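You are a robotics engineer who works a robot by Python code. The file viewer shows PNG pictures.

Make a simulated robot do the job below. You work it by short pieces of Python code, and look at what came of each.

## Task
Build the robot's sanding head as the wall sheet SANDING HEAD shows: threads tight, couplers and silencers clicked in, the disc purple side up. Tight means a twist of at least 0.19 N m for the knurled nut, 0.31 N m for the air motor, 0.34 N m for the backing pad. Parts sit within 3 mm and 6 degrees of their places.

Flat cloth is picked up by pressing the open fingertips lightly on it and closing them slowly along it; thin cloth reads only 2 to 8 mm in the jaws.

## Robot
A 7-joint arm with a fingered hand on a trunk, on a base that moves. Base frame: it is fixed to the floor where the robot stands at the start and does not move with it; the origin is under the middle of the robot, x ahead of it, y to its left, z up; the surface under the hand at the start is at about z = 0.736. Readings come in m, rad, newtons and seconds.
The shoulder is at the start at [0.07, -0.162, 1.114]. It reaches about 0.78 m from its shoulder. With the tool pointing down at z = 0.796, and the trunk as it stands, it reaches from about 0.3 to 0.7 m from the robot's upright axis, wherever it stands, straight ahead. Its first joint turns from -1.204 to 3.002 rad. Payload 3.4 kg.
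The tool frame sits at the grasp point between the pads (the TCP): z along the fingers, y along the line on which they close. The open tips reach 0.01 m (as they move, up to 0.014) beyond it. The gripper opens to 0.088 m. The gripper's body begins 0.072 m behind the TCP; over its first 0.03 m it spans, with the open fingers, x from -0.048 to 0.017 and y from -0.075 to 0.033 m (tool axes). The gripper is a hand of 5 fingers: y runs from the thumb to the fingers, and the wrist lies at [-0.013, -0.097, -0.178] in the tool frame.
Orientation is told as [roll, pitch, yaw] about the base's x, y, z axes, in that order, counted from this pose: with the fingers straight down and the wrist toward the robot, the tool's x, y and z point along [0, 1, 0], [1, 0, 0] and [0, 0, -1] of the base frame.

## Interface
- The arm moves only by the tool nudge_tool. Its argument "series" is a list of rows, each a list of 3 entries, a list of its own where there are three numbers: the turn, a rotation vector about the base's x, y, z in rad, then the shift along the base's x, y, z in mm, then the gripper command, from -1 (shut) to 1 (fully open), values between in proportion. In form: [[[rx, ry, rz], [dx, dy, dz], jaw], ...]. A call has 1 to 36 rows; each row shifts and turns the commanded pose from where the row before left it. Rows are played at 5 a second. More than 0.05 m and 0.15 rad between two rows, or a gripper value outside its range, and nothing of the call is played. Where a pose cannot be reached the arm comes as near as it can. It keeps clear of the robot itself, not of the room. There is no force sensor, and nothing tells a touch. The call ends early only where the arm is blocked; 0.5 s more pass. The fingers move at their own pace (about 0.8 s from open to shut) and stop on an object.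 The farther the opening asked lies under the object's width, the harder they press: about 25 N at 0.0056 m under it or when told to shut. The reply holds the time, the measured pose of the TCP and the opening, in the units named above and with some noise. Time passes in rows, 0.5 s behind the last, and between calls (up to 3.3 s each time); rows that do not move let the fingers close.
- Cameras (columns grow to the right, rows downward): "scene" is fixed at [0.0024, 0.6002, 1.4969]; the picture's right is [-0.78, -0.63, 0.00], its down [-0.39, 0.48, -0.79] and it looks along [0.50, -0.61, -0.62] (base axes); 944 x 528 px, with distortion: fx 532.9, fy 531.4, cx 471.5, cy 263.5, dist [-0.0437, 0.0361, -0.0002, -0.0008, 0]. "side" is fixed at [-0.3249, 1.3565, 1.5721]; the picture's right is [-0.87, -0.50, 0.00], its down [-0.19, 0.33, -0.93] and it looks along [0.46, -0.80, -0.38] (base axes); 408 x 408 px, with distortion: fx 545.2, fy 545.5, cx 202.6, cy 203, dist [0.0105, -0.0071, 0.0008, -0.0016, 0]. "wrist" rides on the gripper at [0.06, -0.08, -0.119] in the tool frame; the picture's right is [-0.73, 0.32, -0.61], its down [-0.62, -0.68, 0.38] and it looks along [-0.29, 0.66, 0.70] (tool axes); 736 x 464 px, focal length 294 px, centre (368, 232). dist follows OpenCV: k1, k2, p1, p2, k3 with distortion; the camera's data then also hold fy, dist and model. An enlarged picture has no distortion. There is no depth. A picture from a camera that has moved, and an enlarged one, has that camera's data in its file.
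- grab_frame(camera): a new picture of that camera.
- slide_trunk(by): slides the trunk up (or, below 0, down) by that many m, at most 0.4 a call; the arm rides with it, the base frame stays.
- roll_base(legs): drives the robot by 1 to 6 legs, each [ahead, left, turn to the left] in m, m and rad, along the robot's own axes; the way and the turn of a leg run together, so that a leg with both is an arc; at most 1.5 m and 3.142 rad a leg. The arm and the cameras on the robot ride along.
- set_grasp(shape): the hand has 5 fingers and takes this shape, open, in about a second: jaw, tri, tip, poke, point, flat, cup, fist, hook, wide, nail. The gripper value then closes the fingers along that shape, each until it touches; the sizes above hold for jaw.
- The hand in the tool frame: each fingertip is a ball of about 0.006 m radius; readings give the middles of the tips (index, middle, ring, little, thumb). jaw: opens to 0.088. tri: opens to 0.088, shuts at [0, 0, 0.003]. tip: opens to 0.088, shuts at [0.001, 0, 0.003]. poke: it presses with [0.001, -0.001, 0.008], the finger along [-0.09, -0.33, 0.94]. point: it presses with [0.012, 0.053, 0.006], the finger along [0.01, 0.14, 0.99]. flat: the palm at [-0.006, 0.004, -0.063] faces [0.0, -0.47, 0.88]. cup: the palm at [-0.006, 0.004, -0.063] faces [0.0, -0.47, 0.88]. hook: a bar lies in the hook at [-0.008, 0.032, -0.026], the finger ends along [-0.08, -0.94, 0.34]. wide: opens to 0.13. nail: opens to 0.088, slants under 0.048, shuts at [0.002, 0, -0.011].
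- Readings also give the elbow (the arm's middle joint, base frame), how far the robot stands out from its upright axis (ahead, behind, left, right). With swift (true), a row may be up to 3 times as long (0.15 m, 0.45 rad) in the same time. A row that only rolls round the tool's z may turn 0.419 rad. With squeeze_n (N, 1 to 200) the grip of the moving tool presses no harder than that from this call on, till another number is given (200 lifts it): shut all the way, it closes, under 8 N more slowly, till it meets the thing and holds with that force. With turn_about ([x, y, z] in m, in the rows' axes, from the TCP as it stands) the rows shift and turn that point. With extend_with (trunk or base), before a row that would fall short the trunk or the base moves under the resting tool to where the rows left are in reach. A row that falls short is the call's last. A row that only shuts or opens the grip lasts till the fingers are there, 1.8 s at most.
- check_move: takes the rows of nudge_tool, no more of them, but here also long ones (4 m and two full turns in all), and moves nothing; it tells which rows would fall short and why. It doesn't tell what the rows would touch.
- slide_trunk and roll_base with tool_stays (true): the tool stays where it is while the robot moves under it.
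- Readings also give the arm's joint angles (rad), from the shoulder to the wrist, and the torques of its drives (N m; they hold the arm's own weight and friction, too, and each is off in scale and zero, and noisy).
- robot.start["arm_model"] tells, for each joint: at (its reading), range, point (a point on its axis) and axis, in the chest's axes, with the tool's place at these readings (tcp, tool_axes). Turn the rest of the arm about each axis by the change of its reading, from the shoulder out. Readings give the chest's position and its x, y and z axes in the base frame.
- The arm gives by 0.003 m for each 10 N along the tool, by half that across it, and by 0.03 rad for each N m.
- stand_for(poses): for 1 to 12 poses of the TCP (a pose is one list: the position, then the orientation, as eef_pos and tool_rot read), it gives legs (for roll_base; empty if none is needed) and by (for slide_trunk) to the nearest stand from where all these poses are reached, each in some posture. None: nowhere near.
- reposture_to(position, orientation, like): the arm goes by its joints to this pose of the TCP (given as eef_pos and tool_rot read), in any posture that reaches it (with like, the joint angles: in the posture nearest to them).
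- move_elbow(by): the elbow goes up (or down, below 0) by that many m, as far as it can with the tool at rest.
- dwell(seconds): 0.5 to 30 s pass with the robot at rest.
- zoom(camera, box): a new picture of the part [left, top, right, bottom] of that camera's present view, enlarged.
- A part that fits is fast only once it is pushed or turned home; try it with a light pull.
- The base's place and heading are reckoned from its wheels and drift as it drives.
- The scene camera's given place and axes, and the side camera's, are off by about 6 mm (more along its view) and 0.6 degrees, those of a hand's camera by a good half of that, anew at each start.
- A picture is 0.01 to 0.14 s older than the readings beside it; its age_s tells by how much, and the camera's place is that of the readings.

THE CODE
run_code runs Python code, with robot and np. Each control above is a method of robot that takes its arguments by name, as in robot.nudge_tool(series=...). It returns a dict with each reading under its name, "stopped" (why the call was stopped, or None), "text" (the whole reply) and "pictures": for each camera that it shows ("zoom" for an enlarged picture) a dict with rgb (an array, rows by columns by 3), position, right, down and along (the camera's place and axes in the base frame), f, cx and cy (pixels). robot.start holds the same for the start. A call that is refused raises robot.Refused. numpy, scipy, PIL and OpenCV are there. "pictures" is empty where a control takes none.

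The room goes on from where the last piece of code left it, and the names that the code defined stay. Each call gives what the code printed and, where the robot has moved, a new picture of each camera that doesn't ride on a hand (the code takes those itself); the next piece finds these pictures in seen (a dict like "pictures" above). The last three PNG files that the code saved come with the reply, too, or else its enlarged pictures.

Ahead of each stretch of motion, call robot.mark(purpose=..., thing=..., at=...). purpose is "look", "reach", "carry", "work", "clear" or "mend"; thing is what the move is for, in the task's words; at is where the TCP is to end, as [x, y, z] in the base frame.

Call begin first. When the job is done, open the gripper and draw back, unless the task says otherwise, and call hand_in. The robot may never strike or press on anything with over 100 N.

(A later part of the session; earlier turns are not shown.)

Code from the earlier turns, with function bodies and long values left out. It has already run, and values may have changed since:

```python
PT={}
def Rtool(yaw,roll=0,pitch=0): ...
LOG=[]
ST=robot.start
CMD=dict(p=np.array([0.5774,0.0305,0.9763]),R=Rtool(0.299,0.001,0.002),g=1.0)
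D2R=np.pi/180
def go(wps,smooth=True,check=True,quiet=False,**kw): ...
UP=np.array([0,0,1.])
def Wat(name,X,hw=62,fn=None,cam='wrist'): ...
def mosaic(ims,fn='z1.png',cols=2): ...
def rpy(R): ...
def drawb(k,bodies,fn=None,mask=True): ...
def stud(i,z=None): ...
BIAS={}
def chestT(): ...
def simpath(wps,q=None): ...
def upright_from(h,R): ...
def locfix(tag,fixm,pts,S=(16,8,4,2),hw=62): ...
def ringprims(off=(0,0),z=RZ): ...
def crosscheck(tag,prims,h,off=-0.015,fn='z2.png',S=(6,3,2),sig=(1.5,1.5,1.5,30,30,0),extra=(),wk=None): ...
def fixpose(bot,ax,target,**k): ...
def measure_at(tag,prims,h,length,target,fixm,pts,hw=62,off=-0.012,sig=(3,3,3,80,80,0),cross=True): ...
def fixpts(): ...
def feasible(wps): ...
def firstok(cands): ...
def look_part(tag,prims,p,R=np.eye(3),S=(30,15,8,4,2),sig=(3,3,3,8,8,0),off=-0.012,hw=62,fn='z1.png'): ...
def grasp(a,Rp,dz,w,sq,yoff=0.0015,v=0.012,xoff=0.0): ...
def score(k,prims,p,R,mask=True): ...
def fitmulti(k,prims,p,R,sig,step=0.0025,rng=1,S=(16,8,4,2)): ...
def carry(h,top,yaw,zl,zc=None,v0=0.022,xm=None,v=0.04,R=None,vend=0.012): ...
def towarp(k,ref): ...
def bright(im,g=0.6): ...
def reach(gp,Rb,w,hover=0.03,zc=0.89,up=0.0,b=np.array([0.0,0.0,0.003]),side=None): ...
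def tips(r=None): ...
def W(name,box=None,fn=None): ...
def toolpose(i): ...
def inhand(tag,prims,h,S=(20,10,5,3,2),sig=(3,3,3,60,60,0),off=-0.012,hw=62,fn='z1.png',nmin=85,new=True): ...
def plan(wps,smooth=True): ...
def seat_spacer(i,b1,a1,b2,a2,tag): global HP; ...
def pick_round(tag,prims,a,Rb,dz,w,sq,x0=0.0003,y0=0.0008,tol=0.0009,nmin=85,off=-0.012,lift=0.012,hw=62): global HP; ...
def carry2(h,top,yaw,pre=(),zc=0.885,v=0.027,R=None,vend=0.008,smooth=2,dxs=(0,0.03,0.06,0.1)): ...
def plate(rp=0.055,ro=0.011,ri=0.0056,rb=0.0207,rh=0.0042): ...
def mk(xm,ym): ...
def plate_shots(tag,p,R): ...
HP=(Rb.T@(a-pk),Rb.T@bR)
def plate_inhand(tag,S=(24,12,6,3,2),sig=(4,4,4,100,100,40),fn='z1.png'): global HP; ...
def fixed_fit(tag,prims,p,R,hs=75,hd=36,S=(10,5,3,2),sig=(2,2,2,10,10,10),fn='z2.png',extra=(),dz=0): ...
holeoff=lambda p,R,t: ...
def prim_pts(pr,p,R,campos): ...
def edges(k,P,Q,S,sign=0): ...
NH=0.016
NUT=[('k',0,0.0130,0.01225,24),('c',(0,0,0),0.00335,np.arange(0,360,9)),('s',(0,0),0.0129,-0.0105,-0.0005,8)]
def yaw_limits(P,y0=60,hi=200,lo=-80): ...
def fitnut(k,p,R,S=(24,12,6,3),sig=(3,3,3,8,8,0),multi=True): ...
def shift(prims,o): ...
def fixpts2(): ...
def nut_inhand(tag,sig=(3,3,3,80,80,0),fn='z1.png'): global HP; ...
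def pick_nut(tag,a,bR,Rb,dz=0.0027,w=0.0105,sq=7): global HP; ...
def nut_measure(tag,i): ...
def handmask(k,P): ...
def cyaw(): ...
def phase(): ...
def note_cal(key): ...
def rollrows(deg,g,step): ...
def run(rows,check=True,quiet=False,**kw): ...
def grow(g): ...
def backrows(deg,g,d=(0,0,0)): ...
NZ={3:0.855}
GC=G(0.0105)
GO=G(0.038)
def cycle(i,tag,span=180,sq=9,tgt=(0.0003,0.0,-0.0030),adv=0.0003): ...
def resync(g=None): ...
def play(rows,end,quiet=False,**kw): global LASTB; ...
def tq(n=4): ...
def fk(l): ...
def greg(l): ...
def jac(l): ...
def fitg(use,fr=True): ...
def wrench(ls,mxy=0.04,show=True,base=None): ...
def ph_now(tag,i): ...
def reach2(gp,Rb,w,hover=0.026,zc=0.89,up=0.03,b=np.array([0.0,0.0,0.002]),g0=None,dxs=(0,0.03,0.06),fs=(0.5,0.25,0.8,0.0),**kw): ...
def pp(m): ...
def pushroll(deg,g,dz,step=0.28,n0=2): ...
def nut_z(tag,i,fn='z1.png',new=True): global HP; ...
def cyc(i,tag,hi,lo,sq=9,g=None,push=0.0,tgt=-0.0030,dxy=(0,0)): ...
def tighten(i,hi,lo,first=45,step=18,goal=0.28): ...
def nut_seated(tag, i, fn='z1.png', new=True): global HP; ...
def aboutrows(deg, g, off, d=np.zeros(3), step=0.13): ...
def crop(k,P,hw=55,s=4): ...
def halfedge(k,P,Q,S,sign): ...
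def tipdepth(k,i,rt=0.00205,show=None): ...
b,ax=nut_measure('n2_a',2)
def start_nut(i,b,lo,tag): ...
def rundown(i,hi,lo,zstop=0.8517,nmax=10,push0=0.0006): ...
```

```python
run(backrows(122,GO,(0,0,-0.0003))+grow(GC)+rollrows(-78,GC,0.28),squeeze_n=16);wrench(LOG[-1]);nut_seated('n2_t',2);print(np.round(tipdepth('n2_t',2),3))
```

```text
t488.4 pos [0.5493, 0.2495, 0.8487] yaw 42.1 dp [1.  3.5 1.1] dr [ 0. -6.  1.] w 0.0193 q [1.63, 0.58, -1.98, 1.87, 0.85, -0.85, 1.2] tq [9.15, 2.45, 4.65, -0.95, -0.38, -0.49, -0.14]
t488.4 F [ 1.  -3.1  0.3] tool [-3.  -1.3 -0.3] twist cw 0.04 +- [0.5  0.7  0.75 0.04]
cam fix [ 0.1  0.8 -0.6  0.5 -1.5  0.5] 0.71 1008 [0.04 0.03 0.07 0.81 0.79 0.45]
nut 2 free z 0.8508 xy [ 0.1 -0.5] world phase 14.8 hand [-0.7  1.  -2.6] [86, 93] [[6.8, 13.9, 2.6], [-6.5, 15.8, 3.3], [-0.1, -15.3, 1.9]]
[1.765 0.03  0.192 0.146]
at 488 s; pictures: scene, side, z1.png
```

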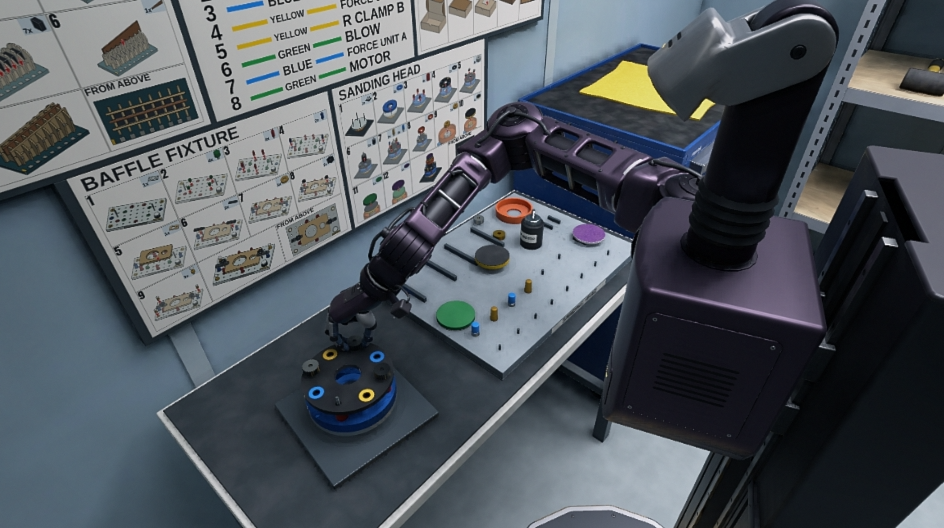

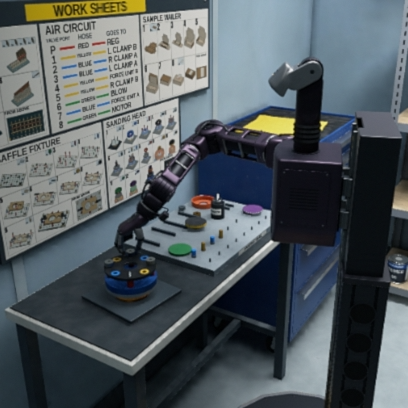

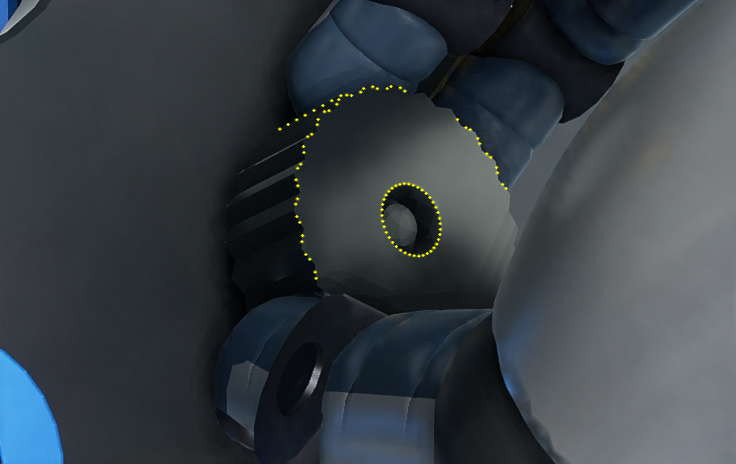

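```python
run([[[0.,0.,-14*D2R],[0.,0.,0.],GC]],squeeze_n=18);wrench(LOG[-1]);nut_seated('n2_u',2);print(np.round(tipdepth('n2_u',2),3))
run([[[0.,0.,-a],[0.,0.,0.],GC] for a in (0.2,0.35)],squeeze_n=22);wrench(LOG[-1]);print(tips());nut_seated('n2_v',2);print(np.round(tipdepth('n2_v',2),3))
```

```text
t489.1 pos [0.5498, 0.25, 0.8486] yaw 28.5 dp [1.5 4.  1. ] dr [ 5. -5.  8.] w 0.0191 q [1.59, 0.55, -1.92, 1.88, 0.78, -1.06, 1.45] tq [10.09, 2.36, 4.91, -1.12, -0.35, -0.98, -0.12]
t489.1 F [ 0.2 -5.4  3. ] tool [-4.9 -2.3 -3. ] twist cw 0.13 +- [0.5  0.61 0.69 0.04]
cam fix [-0.3  1.  -1.8  2.3 -1.2  2.3] 0.69 1043 [0.03 0.03 0.06 0.76 0.85 0.38]
nut 2 free z 0.8508 xy [ 0.1 -0.5] world phase 4.0 hand [-0.7  0.5 -2.9] [90, 94] [[6.8, 13.9, 2.6], [-6.5, 15.8, 3.3], [-0.1, -15.3, 1.9]]
[1.735 0.028 0.175 0.134]
t490.0 pos [0.5497, 0.2511, 0.8485] yaw -3.5 dp [1.4 5.1 0.9] dr [ 1. -5.  0.] w 0.0154 q [1.59, 0.37, -1.93, 1.81, 0.87, -1.43, 1.96] tq [9.19, 1.43, 4.07, -0.69, 0.06, -1.2, -0.05]
t490.0 F [-1.2 -4.6  1.4] tool [-4.6 -0.9 -1.4] twist cw 0.21 +- [0.47 0.46 0.62 0.04]
[[9.5, 11.7, 3.4], [-5.2, 16.1, 3.2], [-4.5, -14.1, 1.8]]
cam fix [ 1.5  0.4 -1.5 -2.  -2.8  4.5] 0.67 948 [0.03 0.03 0.05 0.91 0.99 0.33]
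nut 2 free z 0.8509 xy [ 0.1 -0.3] world phase 5.5 hand [-0.7  1.  -2.5] [89, 92] [[9.5, 11.7, 3.4], [-5.2, 16.1, 3.2], [-4.5, -14.1, 1.8]]
[1.694 0.033 0.157 0.189]
at 490 s; pictures: scene, side, z1.png
```

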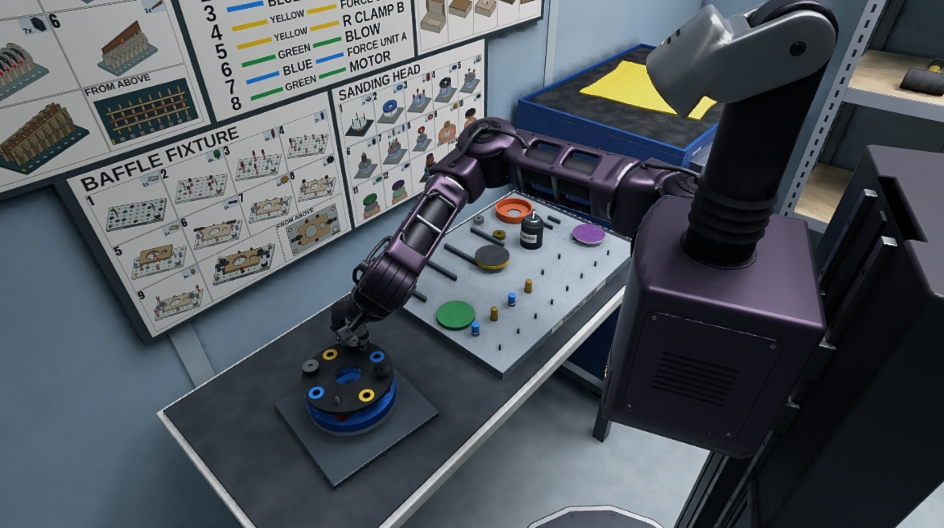

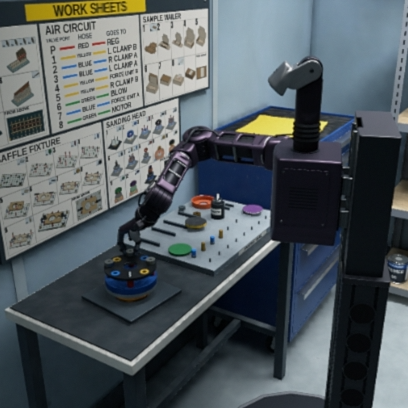

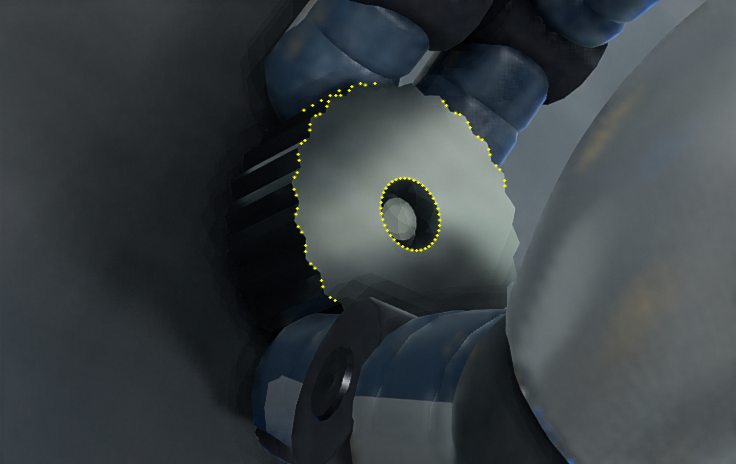

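```python
def snug(i,back,tag,rows=(0.1,0.28,0.32),sq=23,d=(0,0,-0.0003)):
    run(backrows(back,GO,d)+grow(GC),squeeze_n=16,quiet=True);nut_seated(tag+'0',i);tp_=np.array(tips())
    if abs(HP[0][0])<0.002 and abs(tp_[2,0])<2.5:
        run([[[0.,0.,-a],[0.,0.,0.],GC] for a in rows],squeeze_n=sq);wrench(LOG[-1]);print(tips());nut_seated(tag+'1',i);print(np.round(tipdepth(tag+'1',i),3))
snug(2,55,'n2_w')
```

```text
cam fix [ 1.9  0.2 -0.2 -0.3 -1.9  2. ] 0.72 982 [0.04 0.03 0.1  0.87 0.92 0.5 ]
nut 2 free z 0.8508 xy [ 0.1 -0.5] world phase 5.5 hand [-0.2  1.5 -3.2] [91, 96] [[7.7, 14.7, 3.2], [-6.9, 17.0, 3.4], [0.8, -15.4, 2.1]]
t495.4 pos [0.5471, 0.2519, 0.8487] yaw 11.7 dp [-1.2  5.9  1.4] dr [ 4. -3.  6.] w 0.016 q [1.7, 0.42, -2.06, 1.88, 0.84, -1.19, 1.82] tq [10.8, 5.27, 4.53, -1.81, -0.45, -1.99, -0.04]
t495.4 F [ 0.8 -7.8  6.4] tool [-7.8 -0.8 -6.4] twist cw 0.28 +- [0.49 0.51 0.68 0.04]
[[7.6, 13.2, 3.8], [-8.3, 15.6, 2.7], [-5.9, -12.5, 1.0]]
cam fix [ 0.5  0.9 -0.4 -1.6 -2.2  5.6] 0.71 1034 [0.03 0.03 0.05 0.74 0.95 0.33]
nut 2 free z 0.8506 xy [ 0.  -0.4] world phase 7.2 hand [-1.9  1.9 -2.8] [84, 90] [[7.6, 13.2, 3.8], [-8.3, 15.6, 2.7], [-5.9, -12.5, 1.0]]
[1.666 0.03  0.255 0.15 ]
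at 495 s; pictures: scene, side, z1.png
```

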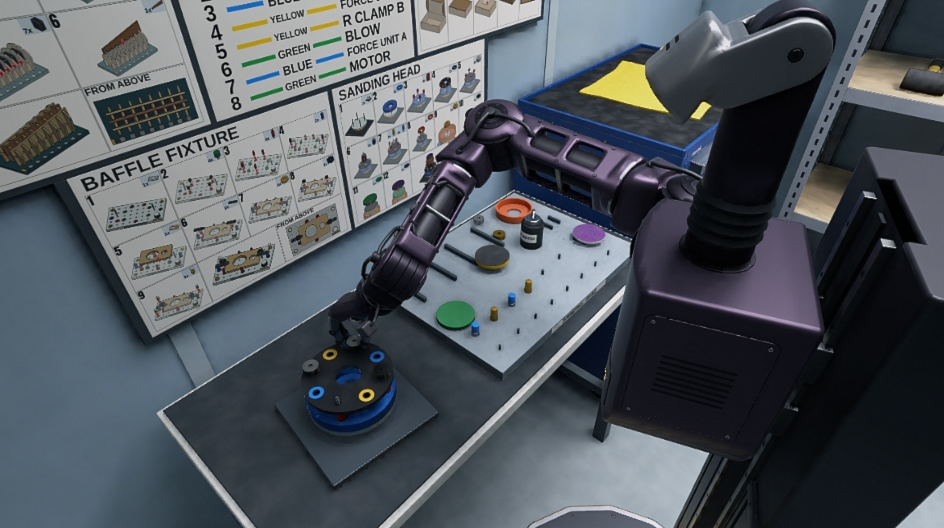

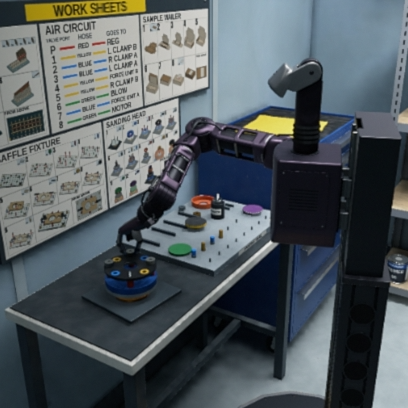

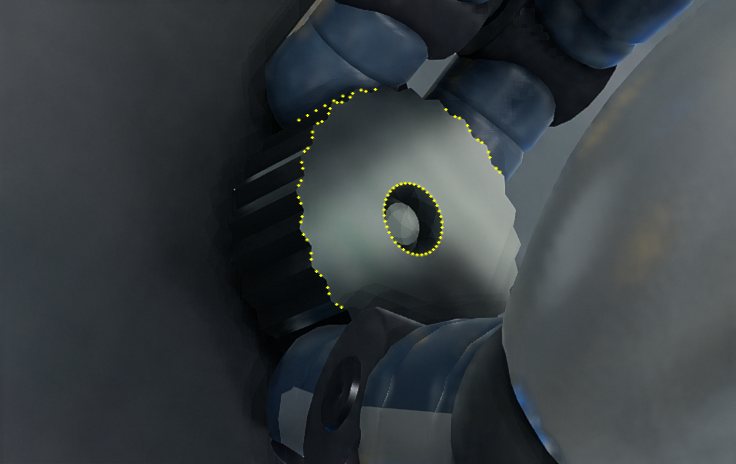

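```python
a=np.array([0.6913,-0.2600,0.7707]);Rb=Rtool(-8*D2R)
robot.mark(purpose='reach',thing='knurled nut',at=[float(v) for v in a-0.003*UP])
reach2(a-0.003*UP,Rb,0.04,g0=GO,squeeze_n=9,b=np.array([0.001,0.001,0.001]))
Wat('nB',a-0.006*UP);a,bR,sc=fitnut('nB',a,np.eye(3));print(a,rpy(bR),sc,note_cal('tray'));drawb('nB',[(NUT,a,bR)],'z1.png');W('w',None,'z2.png');wrench(LOG[-1]);0
```

```text
path (0, 0.5) 22 rows
t501.6 pos [0.6899, -0.2589, 0.7949] yaw -8.0 dp [-0.4  2.1  2.2] dr [0. 0. 1.] w 0.0389 q [1.46, 1.22, -2.05, 1.03, 1.6, -0.44, 0.38] tq [6.97, 1.54, 3.64, -1.96, -0.12, 0.41, -0.03]
[ 0.6894 -0.2582  0.7721] [-0.05  0.1   2.02] (np.int64(124), np.int64(129)) [0.0001 0.0022 0.0021]
t501.6 F [ 0.2 -0.6 -0.3] tool [-0.5  0.3  0.3] twist cw 0.07 +- [1.04 0.41 1.09 0.04]
at 502 s; pictures: scene, side, z1.png, z2.png
```

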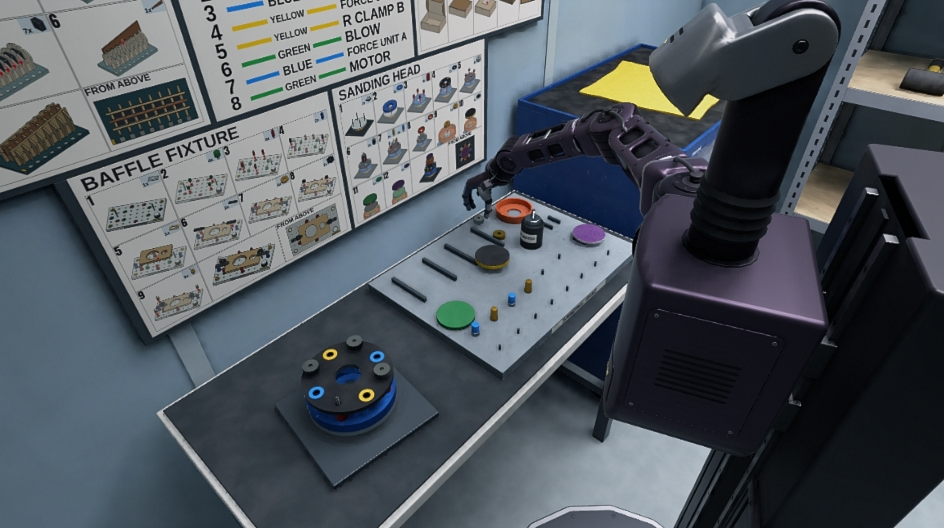

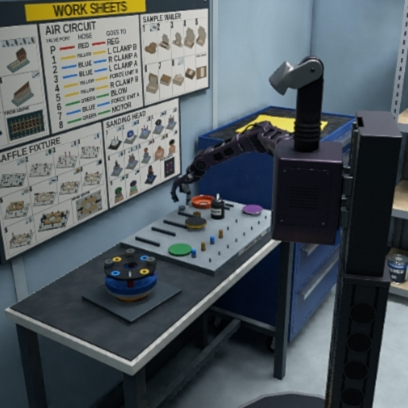

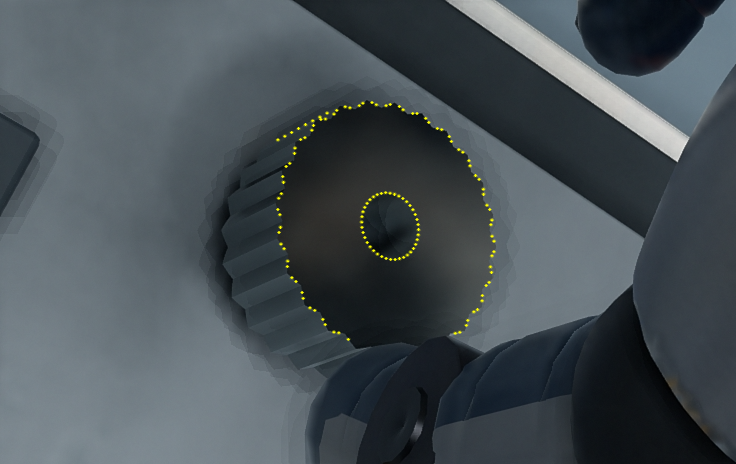

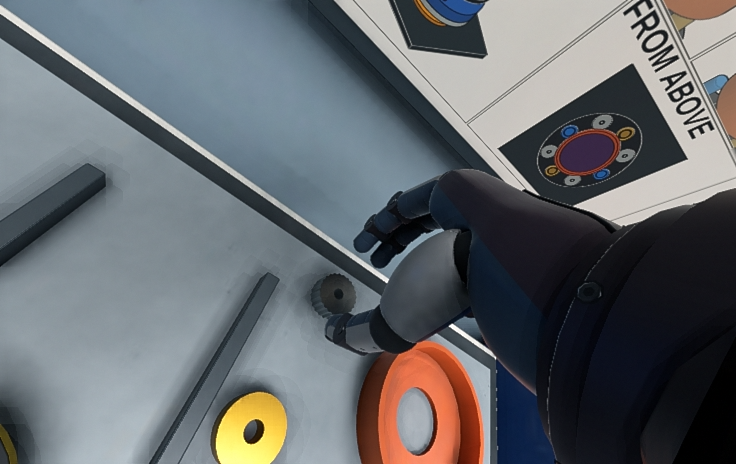

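```python
Wat('wash_c',PT['wash'],62);Wat('guard_c',np.array([0.646,-0.345,0.765]),110);W('sheet_d',[500,80,700,210])
mosaic([drawb(k,[]) for k in ['wash_c','guard_c','sheet_d']],'z2.png')
pick_nut('nB',a,bR,Rb)
```

```text
nut in hand [-0.2  0.3 -2.9] axis [-1. -3.] world [ 0.6897 -0.2581  0.7729] [1. 2.] 112 126
0.0198 [[6.8, 15.2, 3.0], [-8.2, 14.4, 3.0], [-0.1, -18.1, 1.8]]
nut in hand [-0.2 -0.6 -4.1] axis [52. -8.] world [ 0.6887 -0.2583  0.7742] [ -2. -50.] 98 103
t504.9 pos [0.6872, -0.2571, 0.7796] yaw -7.9 dp [-0.8  3.4  0.4] dr [-3. -3.  3.] w 0.0178 q [1.44, 1.2, -2.09, 1.01, 1.62, -0.38, 0.39] tq [7.01, 3.04, 3.58, -1.86, -0.05, 0.45, -0.05]
[[6.6, 14.3, 4.1], [-7.3, 15.2, 3.9], [-0.1, -18.1, 1.8]]
nut in hand [-0.2 -0.4 -3.5] axis [ 32. -36.] world [ 0.6882 -0.2577  0.785 ] [ 29. -36.] 98 103
at 505 s; pictures: scene, side, z2.png, z1.png
```

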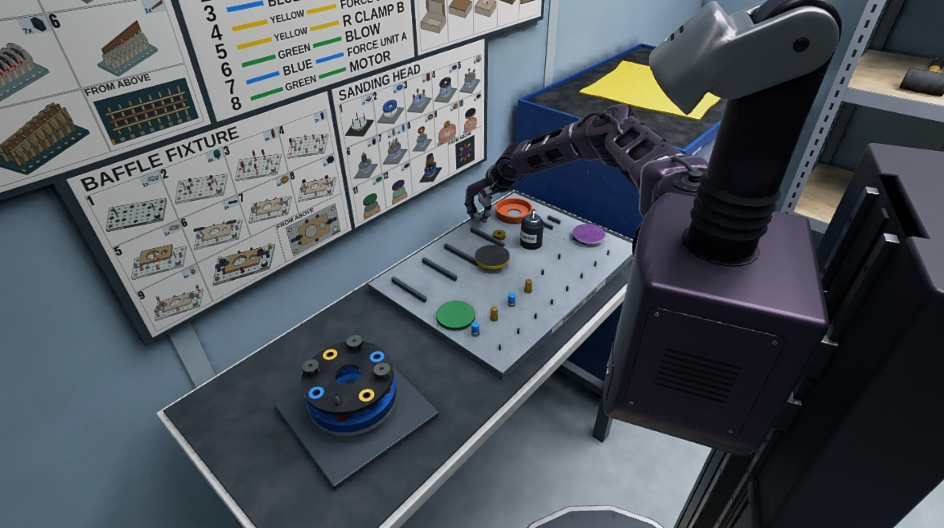

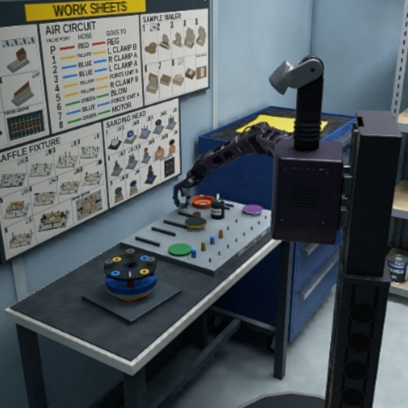

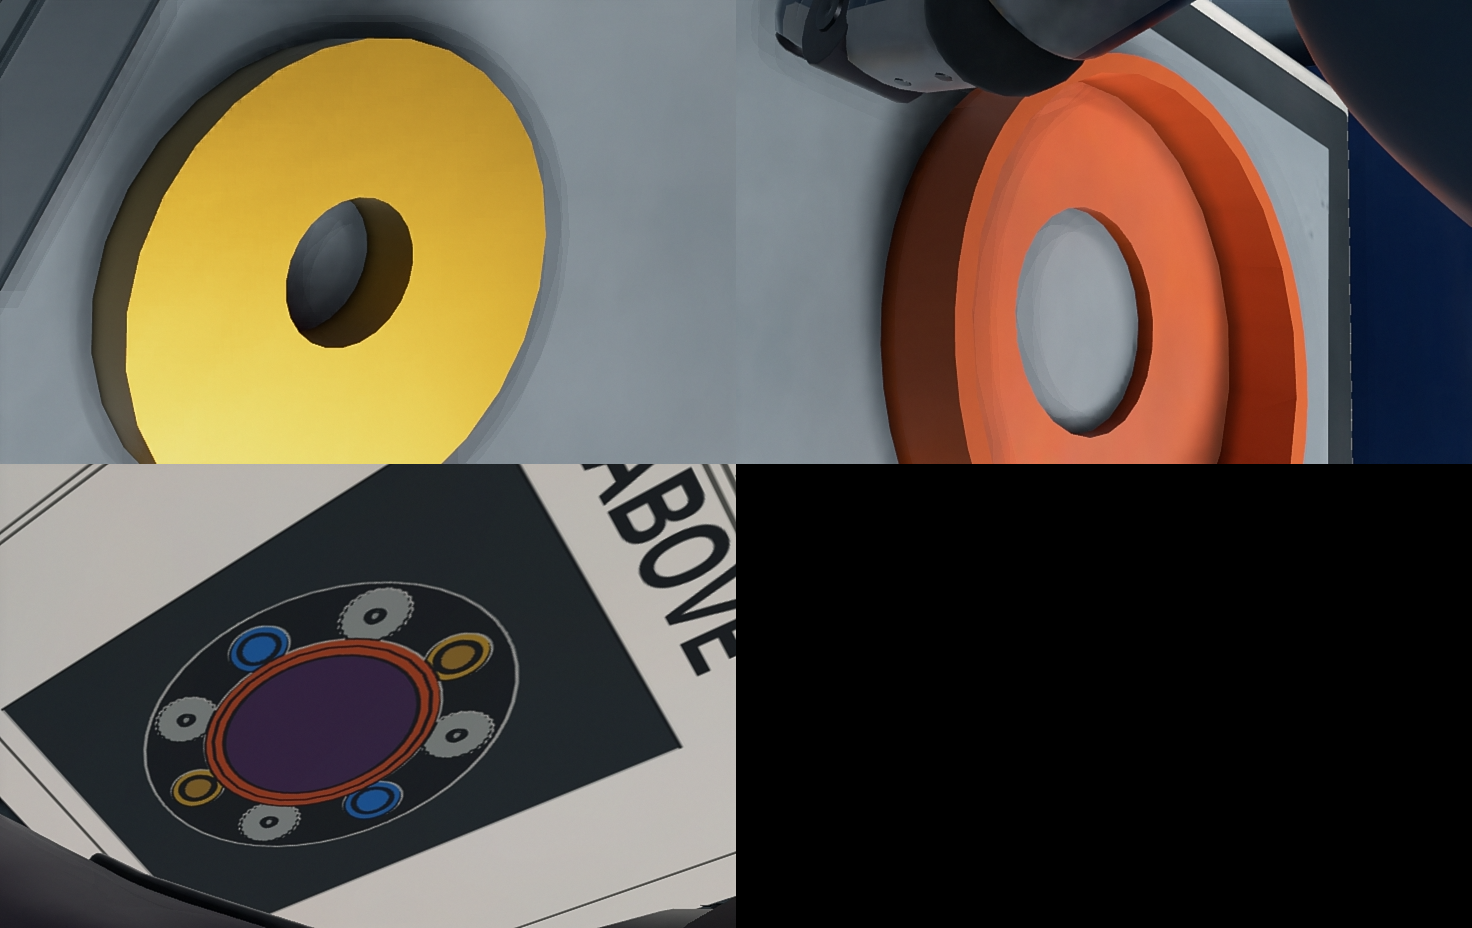

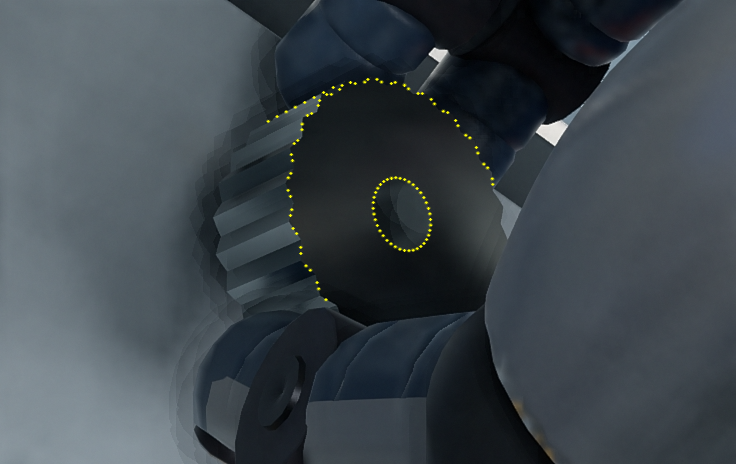

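```python
BIAS['fix']=np.array([0.002,0.0055,0.0011])
top=stud(4)+(NH+0.005)*UP
robot.mark(purpose='carry',thing='knurled nut',at=[float(v) for v in stud(4)+0.004*UP])
carry2(HP,top,152,R=Rtool(152*D2R),pre=[dict(p=CMD['p']+np.array([-0.002,0.004,0.03]),v=0.014)],dxs=(0,-0.03,0.03,-0.06))
b,ax=nut_measure('n4_a',4);print(note_cal('fix'));wrench(LOG[-1]);0
```

```text
path (0, 0.55) 34
t512.8 pos [0.4836, 0.3407, 0.8658] yaw 152.2 dp [-0.   2.1  1.6] dr [5. 2. 4.] w 0.0199 q [1.51, 0.1, -1.78, 0.98, 2.31, -1.34, -1.63] tq [10.72, -0.78, 4.48, -0.94, 0.38, -0.18, -0.11]
nut in hand [-0.8 -0.7 -3.9] axis [ 56. -27.] world [0.4846 0.3425 0.869 ] [ 6. 57.] 93 99
cam fix [ 1.7  1.1  0.4 -1.4  3.3  2.5] 0.68 759 [0.05 0.08 0.07 2.09 1.4  0.45]
nut bottom off [ 0.1 -1.3  5.5] [ 9. 59.]
[0.0017 0.0047 0.0012]
t512.8 F [ 0.3 -0.3  0.8] tool [ 0.1 -0.4 -0.8] twist cw -0.06 +- [0.39 0.48 0.54 0.04]
at 513 s; pictures: scene, side, z1.png
```

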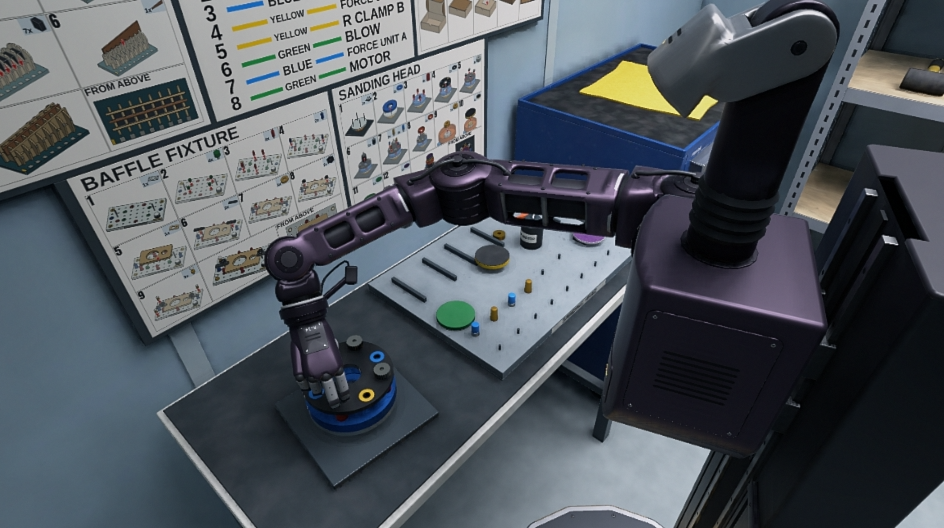

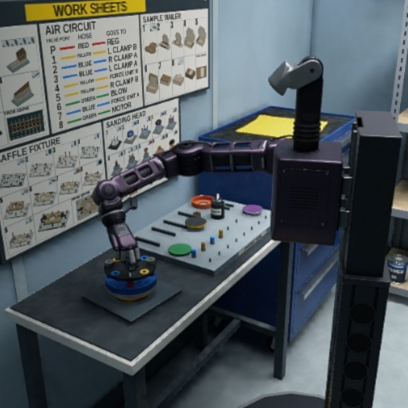

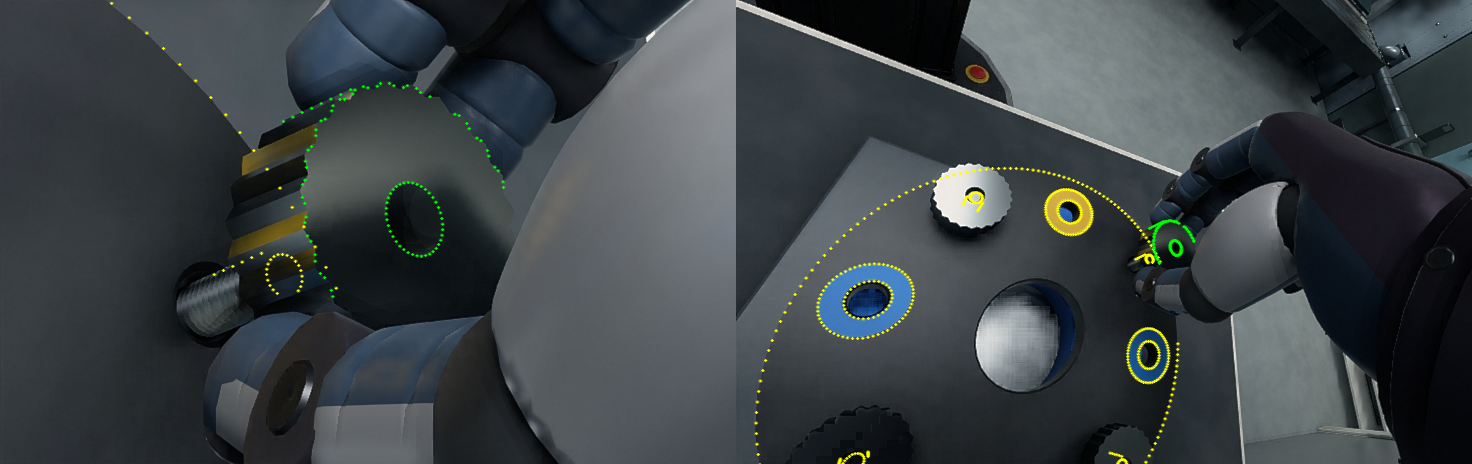

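```python
def start_nut(i,b,lo,tag,off=np.zeros(3)):
    T=stud(i)+off
    go([dict(p=CMD['p']+(T+0.0018*UP-b)*[0.9,0.9,1],n=1)],quiet=True)
    b,ax=nut_measure(tag,i);e=b-T
    if np.linalg.norm(e[:2])>0.0015: print('still off');return b
    p1=CMD['p']-np.r_[e[:2]*0.8,e[2]-0.0003];go([dict(p=p1,n=1),dict(p=p1-0.0098*UP,v=0.004)]);w=wrench(LOG[-1]);NZ[i]=0.855;nut_z(tag+'c',i)
    if NZ[i]>0.8575 or w[2]<-6: print('not down');return b
    robot.mark(purpose='work',thing='knurled nut',at=[float(v) for v in stud(i,0.848)])
    run(pushroll(lo-cyaw(),CMD['g'],0.0012));wrench(LOG[-1]);nut_z(tag+'d',i)
start_nut(4,b,17,'n4_b',np.array([0,-0.0006,0]))
```

```text
nut in hand [-0.8 -0.7 -3.9] axis [ 56. -26.] world [0.4858 0.343  0.865 ] [ 8. 56.] 90 99
cam fix [ 1.   1.1  0.8 -1.8  2.8  2.1] 0.67 762 [0.05 0.06 0.07 2.01 1.34 0.45]
nut bottom off [ 0.6 -0.8  1.9] [11. 58.]
t514.7 pos [0.4832, 0.3411, 0.8514] yaw 152.2 dp [0.1 1.7 2.4] dr [7. 1. 3.] w 0.0181 q [1.48, 0.09, -1.78, 0.95, 2.3, -1.34, -1.65] tq [10.06, -0.98, 3.86, -0.24, 0.31, 0.57, -0.13]
t514.7 F [ 0.2  3.  -3.1] tool [-2.7  1.2  3.1] twist cw 0.03 +- [0.39 0.48 0.54 0.04]
cam fix [ 2.3  1.  -0.8 -1.5  1.5  4.4] 0.69 685 [0.04 0.05 0.06 2.08 1.31 0.44]
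nut 4 top 0.8539 (free 0.8547) xy [-0. -0.] world phase 13.3 hand [-0.5 -0.3 -3.3] [81, 90] [[6.8, 11.8, 2.4], [-7.8, 12.2, 3.4], [-0.5, -15.6, 1.4]]
t517.5 pos [0.484, 0.3423, 0.85] yaw 17.4 dp [0.9 2.9 2.2] dr [-2. -6.  7.] w 0.0194 q [1.6, 0.15, -1.94, 1.79, 0.85, -1.33, 1.84] tq [9.11, -0.81, 5.37, -0.25, -0.13, -0.14, -0.09]
t517.5 F [-1.8 -0.7  1.4] tool [-0.2 -1.9 -1.4] twist cw 0.01 +- [0.44 0.52 0.65 0.04]
cam fix [ 0.7  0.1 -0.9  4.1 -2.1  5.8] 0.7 576 [0.07 0.06 0.16 1.38 1.77 0.69]
nut 4 top 0.8546 (free 0.8544) xy [-0.1 -0.4] world phase 0.4 hand [-0.3 -0.1 -5.3] [81, 94] [[6.9, 13.5, 1.8], [-6.8, 13.9, 3.0], [-1.4, -15.0, 2.5]]
at 517 s; pictures: scene, side, z1.png
```

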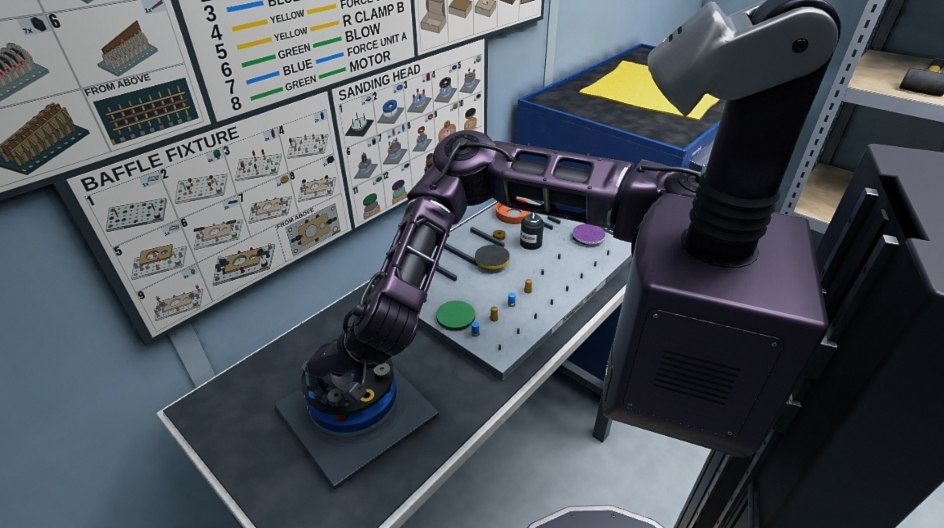

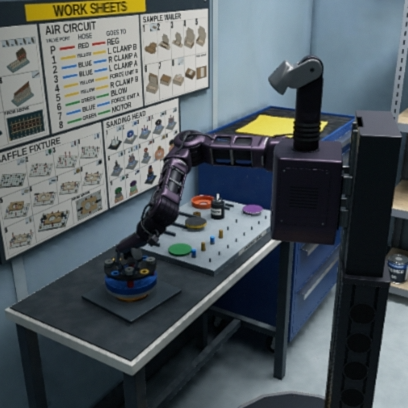

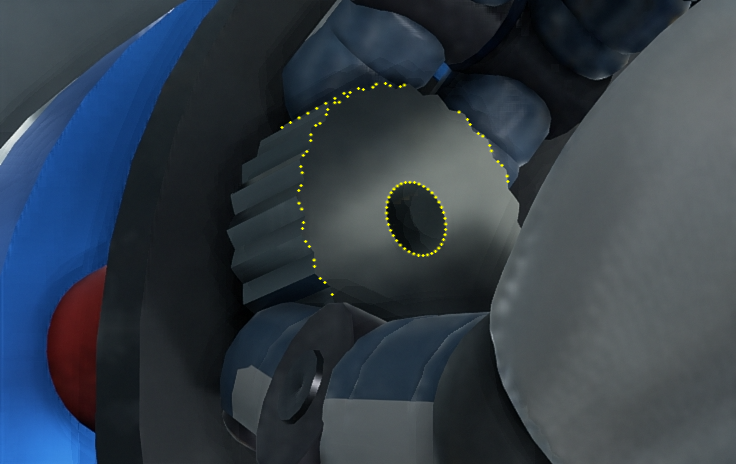

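```python
rundown(4,157,15,push0=0.0003)
```

```text
would fall short: row 17 (row 17: joint 3 at its end (1 is at the shoulder); short by 0.0 m and 0.192 rad; another posture of the arm reaches the last pose; with extend_with the robot looks for a place from which the rows are in reach)
fingertips at the last pose, as now bent (base frame): [[0.494, 0.353, 0.848], [0.499, 0.34, 0.847], [0.485, 0.322, 0.905], [0.487, 0.312, 0.909], [0.469, 0.338, 0.848]]
Traceback (most recent call last):
  File "code152", line 1, in <module>
    rundown(4,157,15,push0=0.0003)
    ~~~~~~~^^^^^^^^^^^^^^^^^^^^^^^
  File "code143", line 5, in rundown
    d,t=cyc(i,'n%d_r%d'%(i,len(LOG)),hi,lo,push=push0 if k==0 or low else 0)
        ~~~^^^^^^^^^^^^^^^^^^^^^^^^^^^^^^^^^^^^^^^^^^^^^^^^^^^^^^^^^^^^^^^^^
  File "code116", line 15, in cyc
    run(backrows(hi-cyaw(),GO,d)+grow(g)+pushroll(lo-hi,g,push),squeeze_n=sq);a=nut_z(tag,i);w=wrench(LOG[-1]);print('   descent %.2f'%((z0-a[2])*1000));return (z0-a[2])*1000,-w[5]
    ~~~^^^^^^^^^^^^^^^^^^^^^^^^^^^^^^^^^^^^^^^^^^^^^^^^^^^^^^^^^^^^^^^^^^^^^^
  File "code87", line 10, in run
    if not t.startswith('every row'): print(t);raise RuntimeError('reach')
                                               ^^^^^^^^^^^^^^^^^^^^^^^^^^^
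RuntimeError: reach
at 517 s; pictures: scene, side
```

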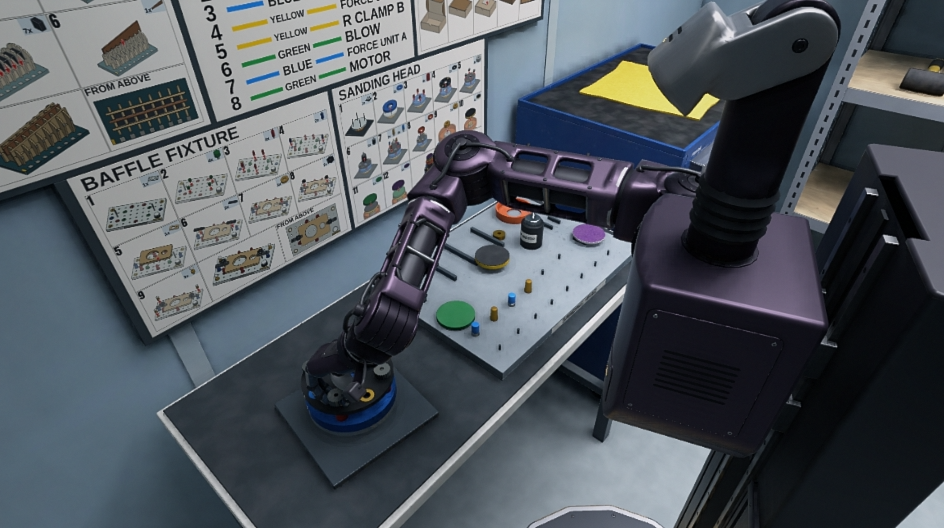

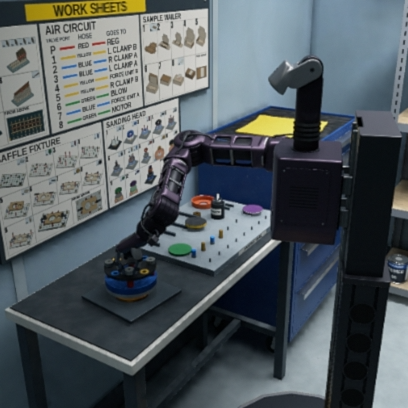

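```python
for hi in (157,154,152,150,145,140):
    for lo in (15,17):
        t=robot.check_move(series=backrows(hi-cyaw(),GO,(0,0,0.0015))+grow(GC)+pushroll(lo-hi,GC,0.0003))['text'];print(hi,lo,t[:110].replace('\n',' '))
```

```text
157 15 would fall short: row 17 (row 17: joint 3 at its end (1 is at the shoulder); short by 0.0 m and 0.192 rad; ano
157 17 every row is in reach fingertips at the last pose, as now bent (base frame): [[0.494, 0.353, 0.848], [0.499, 0
154 15 every row is in reach fingertips at the last pose, as now bent (base frame): [[0.494, 0.353, 0.848], [0.499, 0
154 17 every row is in reach fingertips at the last pose, as now bent (base frame): [[0.494, 0.353, 0.848], [0.499, 0
152 15 every row is in reach fingertips at the last pose, as now bent (base frame): [[0.494, 0.353, 0.848], [0.499, 0
152 17 every row is in reach fingertips at the last pose, as now bent (base frame): [[0.494, 0.353, 0.848], [0.499, 0
150 15 every row is in reach fingertips at the last pose, as now bent (base frame): [[0.494, 0.353, 0.848], [0.499, 0
150 17 every row is in reach fingertips at the last pose, as now bent (base frame): [[0.494, 0.353, 0.848], [0.499, 0
145 15 every row is in reach fingertips at the last pose, as now bent (base frame): [[0.494, 0.353, 0.848], [0.499, 0
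145 17 every row is in reach fingertips at the last pose, as now bent (base frame): [[0.494, 0.353, 0.848], [0.499, 0
140 15 every row is in reach fingertips at the last pose, as now bent (base frame): [[0.494, 0.353, 0.848], [0.499, 0
140 17 every row is in reach fingertips at the last pose, as now bent (base frame): [[0.494, 0.353, 0.848], [0.499, 0
at 517 s; pictures: scene, side
```

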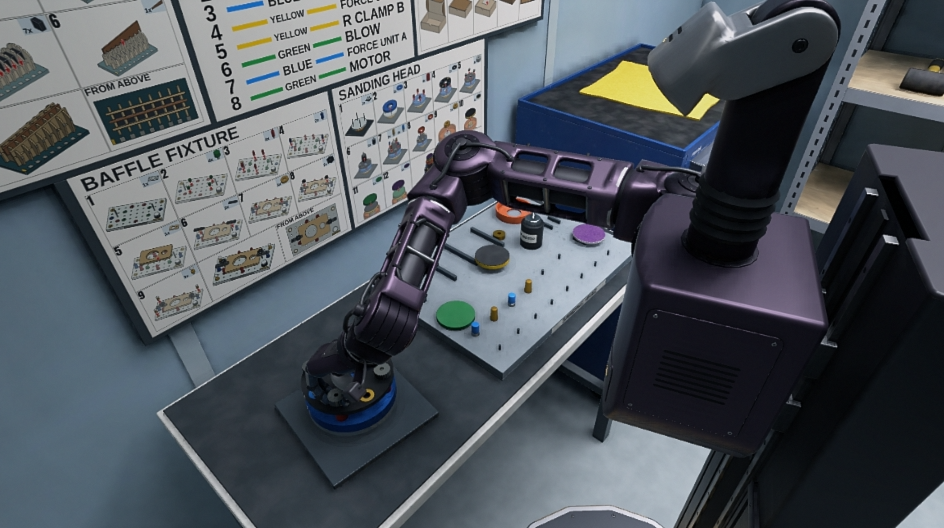

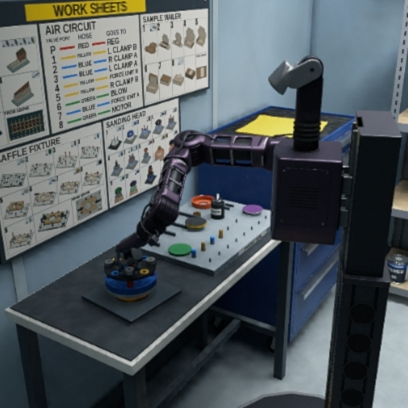

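```python
rundown(4,152,17,push0=0.0003)
```

```text
t524.6 pos [0.4849, 0.3444, 0.8507] yaw 17.1 dp [1.8 5.  1.7] dr [-1. -6.  2.] w 0.0182 q [1.7, 0.11, -2.05, 1.8, 0.91, -1.24, 1.93] tq [9.21, 1.48, 4.0, -0.69, -0.08, -0.96, -0.13]
cam fix [ 0.3  0.6  0.7  1.5 -1.3  1.9] 0.72 529 [0.08 0.06 0.16 1.36 1.82 0.75]
nut 4 top 0.8543 (free 0.8543) xy [-0.1 -0.4] world phase 1.4 hand [-1.4  0.4 -4.5] [83, 92] [[8.4, 12.5, 3.5], [-7.2, 15.8, 3.6], [-0.1, -16.5, 2.0]]
t524.6 F [-0.4 -4.   1.8] tool [-3.7 -1.5 -1.8] twist cw 0.07 +- [0.44 0.52 0.68 0.04]
   descent 0.25
t531.9 pos [0.4834, 0.3423, 0.8521] yaw 17.6 dp [0.3 2.9 1.7] dr [ 5. -9. 10.] w 0.0183 q [1.71, 0.12, -2.05, 1.8, 0.91, -1.24, 1.93] tq [9.18, -0.81, 5.81, -0.74, -0.32, 0.02, -0.03]
cam fix [ 1.1  0.1 -0.3  2.8 -0.2  5.5] 0.72 560 [0.07 0.05 0.15 1.38 1.83 0.69]
nut 4 top 0.8539 (free 0.8539) xy [-0.1 -0.4] world phase 3.2 hand [ 0.   0.3 -3.1] [95, 99] [[8.5, 14.7, 3.0], [-7.3, 13.6, 2.9], [-0.1, -16.5, 2.0]]
t531.9 F [-1.9  0.7  2. ] tool [ 1.3 -1.6 -2. ] twist cw 0.03 +- [0.44 0.52 0.68 0.04]
   descent 0.42
t539.2 pos [0.4827, 0.3443, 0.8517] yaw 17.0 dp [-0.4  4.9  1.4] dr [ 1. -7. -1.] w 0.0184 q [1.7, 0.11, -2.04, 1.8, 0.91, -1.25, 1.93] tq [9.18, 1.67, 4.86, -0.4, 0.02, -0.57, -0.14]
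cam fix [ 0.   1.1  0.1  1.3 -2.6  0.3] 0.7 535 [0.07 0.06 0.15 1.38 1.88 0.71]
nut 4 top 0.8536 (free 0.8534) xy [-0.1 -0.4] world phase 13.5 hand [-1.1  0.4 -2.3] [91, 95] [[8.5, 14.7, 3.0], [-6.9, 14.5, 3.8], [-0.1, -16.5, 2.0]]
t539.2 F [-2.2 -3.2  2.9] tool [-2.4 -3.  -2.9] twist cw 0.03 +- [0.44 0.52 0.67 0.04]
   descent 0.29
t546.3 pos [0.4834, 0.3438, 0.8501] yaw 17.5 dp [0.3 4.4 0.7] dr [  3. -15.   9.] w 0.021 q [1.71, 0.11, -2.05, 1.8, 0.91, -1.24, 1.94] tq [8.36, -0.01, 5.26, -0.5, -0.05, 0.45, -0.05]
cam fix [ 0.2  1.   0.1  1.4 -0.3  0.8] 0.71 542 [0.07 0.06 0.15 1.32 1.82 0.72]
nut 4 top 0.8532 (free 0.8533) xy [-0.1 -0.5] world phase 3.5 hand [-0.7  1.  -3.3] [91, 100] [[7.9, 15.5, 3.2], [-8.0, 15.6, 3.3], [-0.1, -16.5, 2.0]]
t546.3 F [-2.5  1.7 -0.9] tool [ 2.4 -1.9  0.9] twist cw -0.01 +- [0.44 0.52 0.68 0.04]
   descent 0.40
t553.3 pos [0.483, 0.344, 0.8509] yaw 16.6 dp [-0.1  4.6  1.4] dr [ 0. -7. -7.] w 0.0202 q [1.69, 0.12, -2.02, 1.8, 0.9, -1.27, 1.92] tq [8.68, 1.66, 3.69, -0.98, 0.08, -0.93, -0.17]
cam fix [ 1.2  0.4 -0.2  1.4 -1.6  5.5] 0.73 527 [0.08 0.06 0.16 1.41 1.78 0.74]
nut 4 top 0.8529 (free 0.8530) xy [-0.1 -0.4] world phase 11.9 hand [-1.7  0.9 -2.5] [84, 93] [[8.1, 13.9, 2.2], [-7.1, 16.1, 3.6], [-0.1, -16.5, 2.0]]
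t553.3 F [-0.1 -4.1  0.3] tool [-3.9 -1.3 -0.3] twist cw 0.05 +- [0.44 0.52 0.67 0.04]
   descent 0.27
t560.6 pos [0.4846, 0.343, 0.8503] yaw 17.0 dp [1.5 3.6 1.5] dr [ 2. -1.  0.] w 0.0182 q [1.68, 0.12, -2.02, 1.8, 0.9, -1.26, 1.91] tq [9.06, -0.99, 5.64, -0.43, -0.1, -0.09, -0.09]
cam fix [ 0.7  0.7 -0.9  2.8 -0.8  4.5] 0.71 560 [0.07 0.05 0.14 1.27 1.79 0.67]
nut 4 top 0.8524 (free 0.8523) xy [-0.1 -0.4] world phase 1.2 hand [ 0.3  0.3 -2.8] [91, 95] [[8.1, 13.9, 2.2], [-7.6, 15.1, 3.0], [0.8, -15.8, 1.7]]
t560.6 F [-2.7 -0.6  2.4] tool [ 0.2 -2.7 -2.4] twist cw 0.01 +- [0.44 0.52 0.67 0.04]
   descent 0.56
   depth [3.62 0.02 0.09 0.37]
t567.8 pos [0.4845, 0.3429, 0.85] yaw 17.2 dp [1.4 3.5 1.6] dr [  8. -10.   3.] w 0.0171 q [1.69, 0.12, -2.03, 1.81, 0.89, -1.26, 1.92] tq [8.77, -1.97, 5.75, 0.12, 0.02, 0.39, -0.07]
cam fix [ 1.   1.2 -0.6  2.6 -1.4  2.5] 0.71 550 [0.07 0.05 0.14 1.25 1.72 0.68]
nut 4 top 0.8521 (free 0.8521) xy [-0.1 -0.5] world phase 3.5 hand [ 0.4  0.4 -2.7] [91, 100] [[8.5, 13.6, 4.2], [-6.4, 14.8, 3.8], [0.1, -15.7, 2.7]]
t567.8 F [-4.   0.8  1.2] tool [ 1.9 -3.6 -1.3] twist cw -0.02 +- [0.44 0.52 0.67 0.04]
   descent 0.29
   depth [3.22 0.   0.15 0.21]
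t574.9 pos [0.484, 0.3438, 0.8498] yaw 17.2 dp [0.9 4.4 1.9] dr [ 5. -5.  3.] w 0.0173 q [1.66, 0.13, -2.01, 1.79, 0.88, -1.27, 1.91] tq [9.02, -0.72, 5.54, -0.05, 0.01, -0.13, -0.07]
cam fix [ 0.3  0.5  0.1  1.1 -1.4  9.8] 0.71 544 [0.07 0.06 0.15 1.37 1.85 0.71]
nut 4 top 0.8518 (free 0.8518) xy [-0.1 -0.4] world phase 14.5 hand [-1.  -0.3 -2.6] [88, 94] [[6.5, 13.1, 2.9], [-8.2, 14.5, 3.0], [0.9, -17.1, 1.3]]
t574.9 F [-3.2 -1.2  2.5] tool [-0.2 -3.4 -2.6] twist cw 0.05 +- [0.44 0.52 0.67 0.04]
   descent 0.28
   depth [2.84 0.   0.17 0.2 ]
t582.0 pos [0.4828, 0.3431, 0.8486] yaw 17.3 dp [-0.3  3.7  1.3] dr [  1. -10.   5.] w 0.0179 q [1.68, 0.12, -2.02, 1.8, 0.89, -1.27, 1.91] tq [9.62, -1.25, 6.09, 0.1, -0.23, 0.34, -0.04]
cam fix [ 0.2  1.  -0.2  5.6 -0.   6.3] 0.71 535 [0.08 0.06 0.16 1.47 1.93 0.76]
nut 4 top 0.8513 (free 0.8513) xy [-0.1 -0.4] world phase 2.4 hand [-0.   0.5 -3.2] [89, 96] [[8.2, 13.4, 3.7], [-7.5, 13.8, 4.1], [-0.4, -15.4, 1.7]]
t582.0 F [-3.4  1.1  2.5] tool [ 2.  -2.9 -2.6] twist cw -0.02 +- [0.44 0.52 0.67 0.04]
   descent 0.46
   depth [2.44 0.01 0.27 0.21]
at 582 s; pictures: scene, side, z1.png
```

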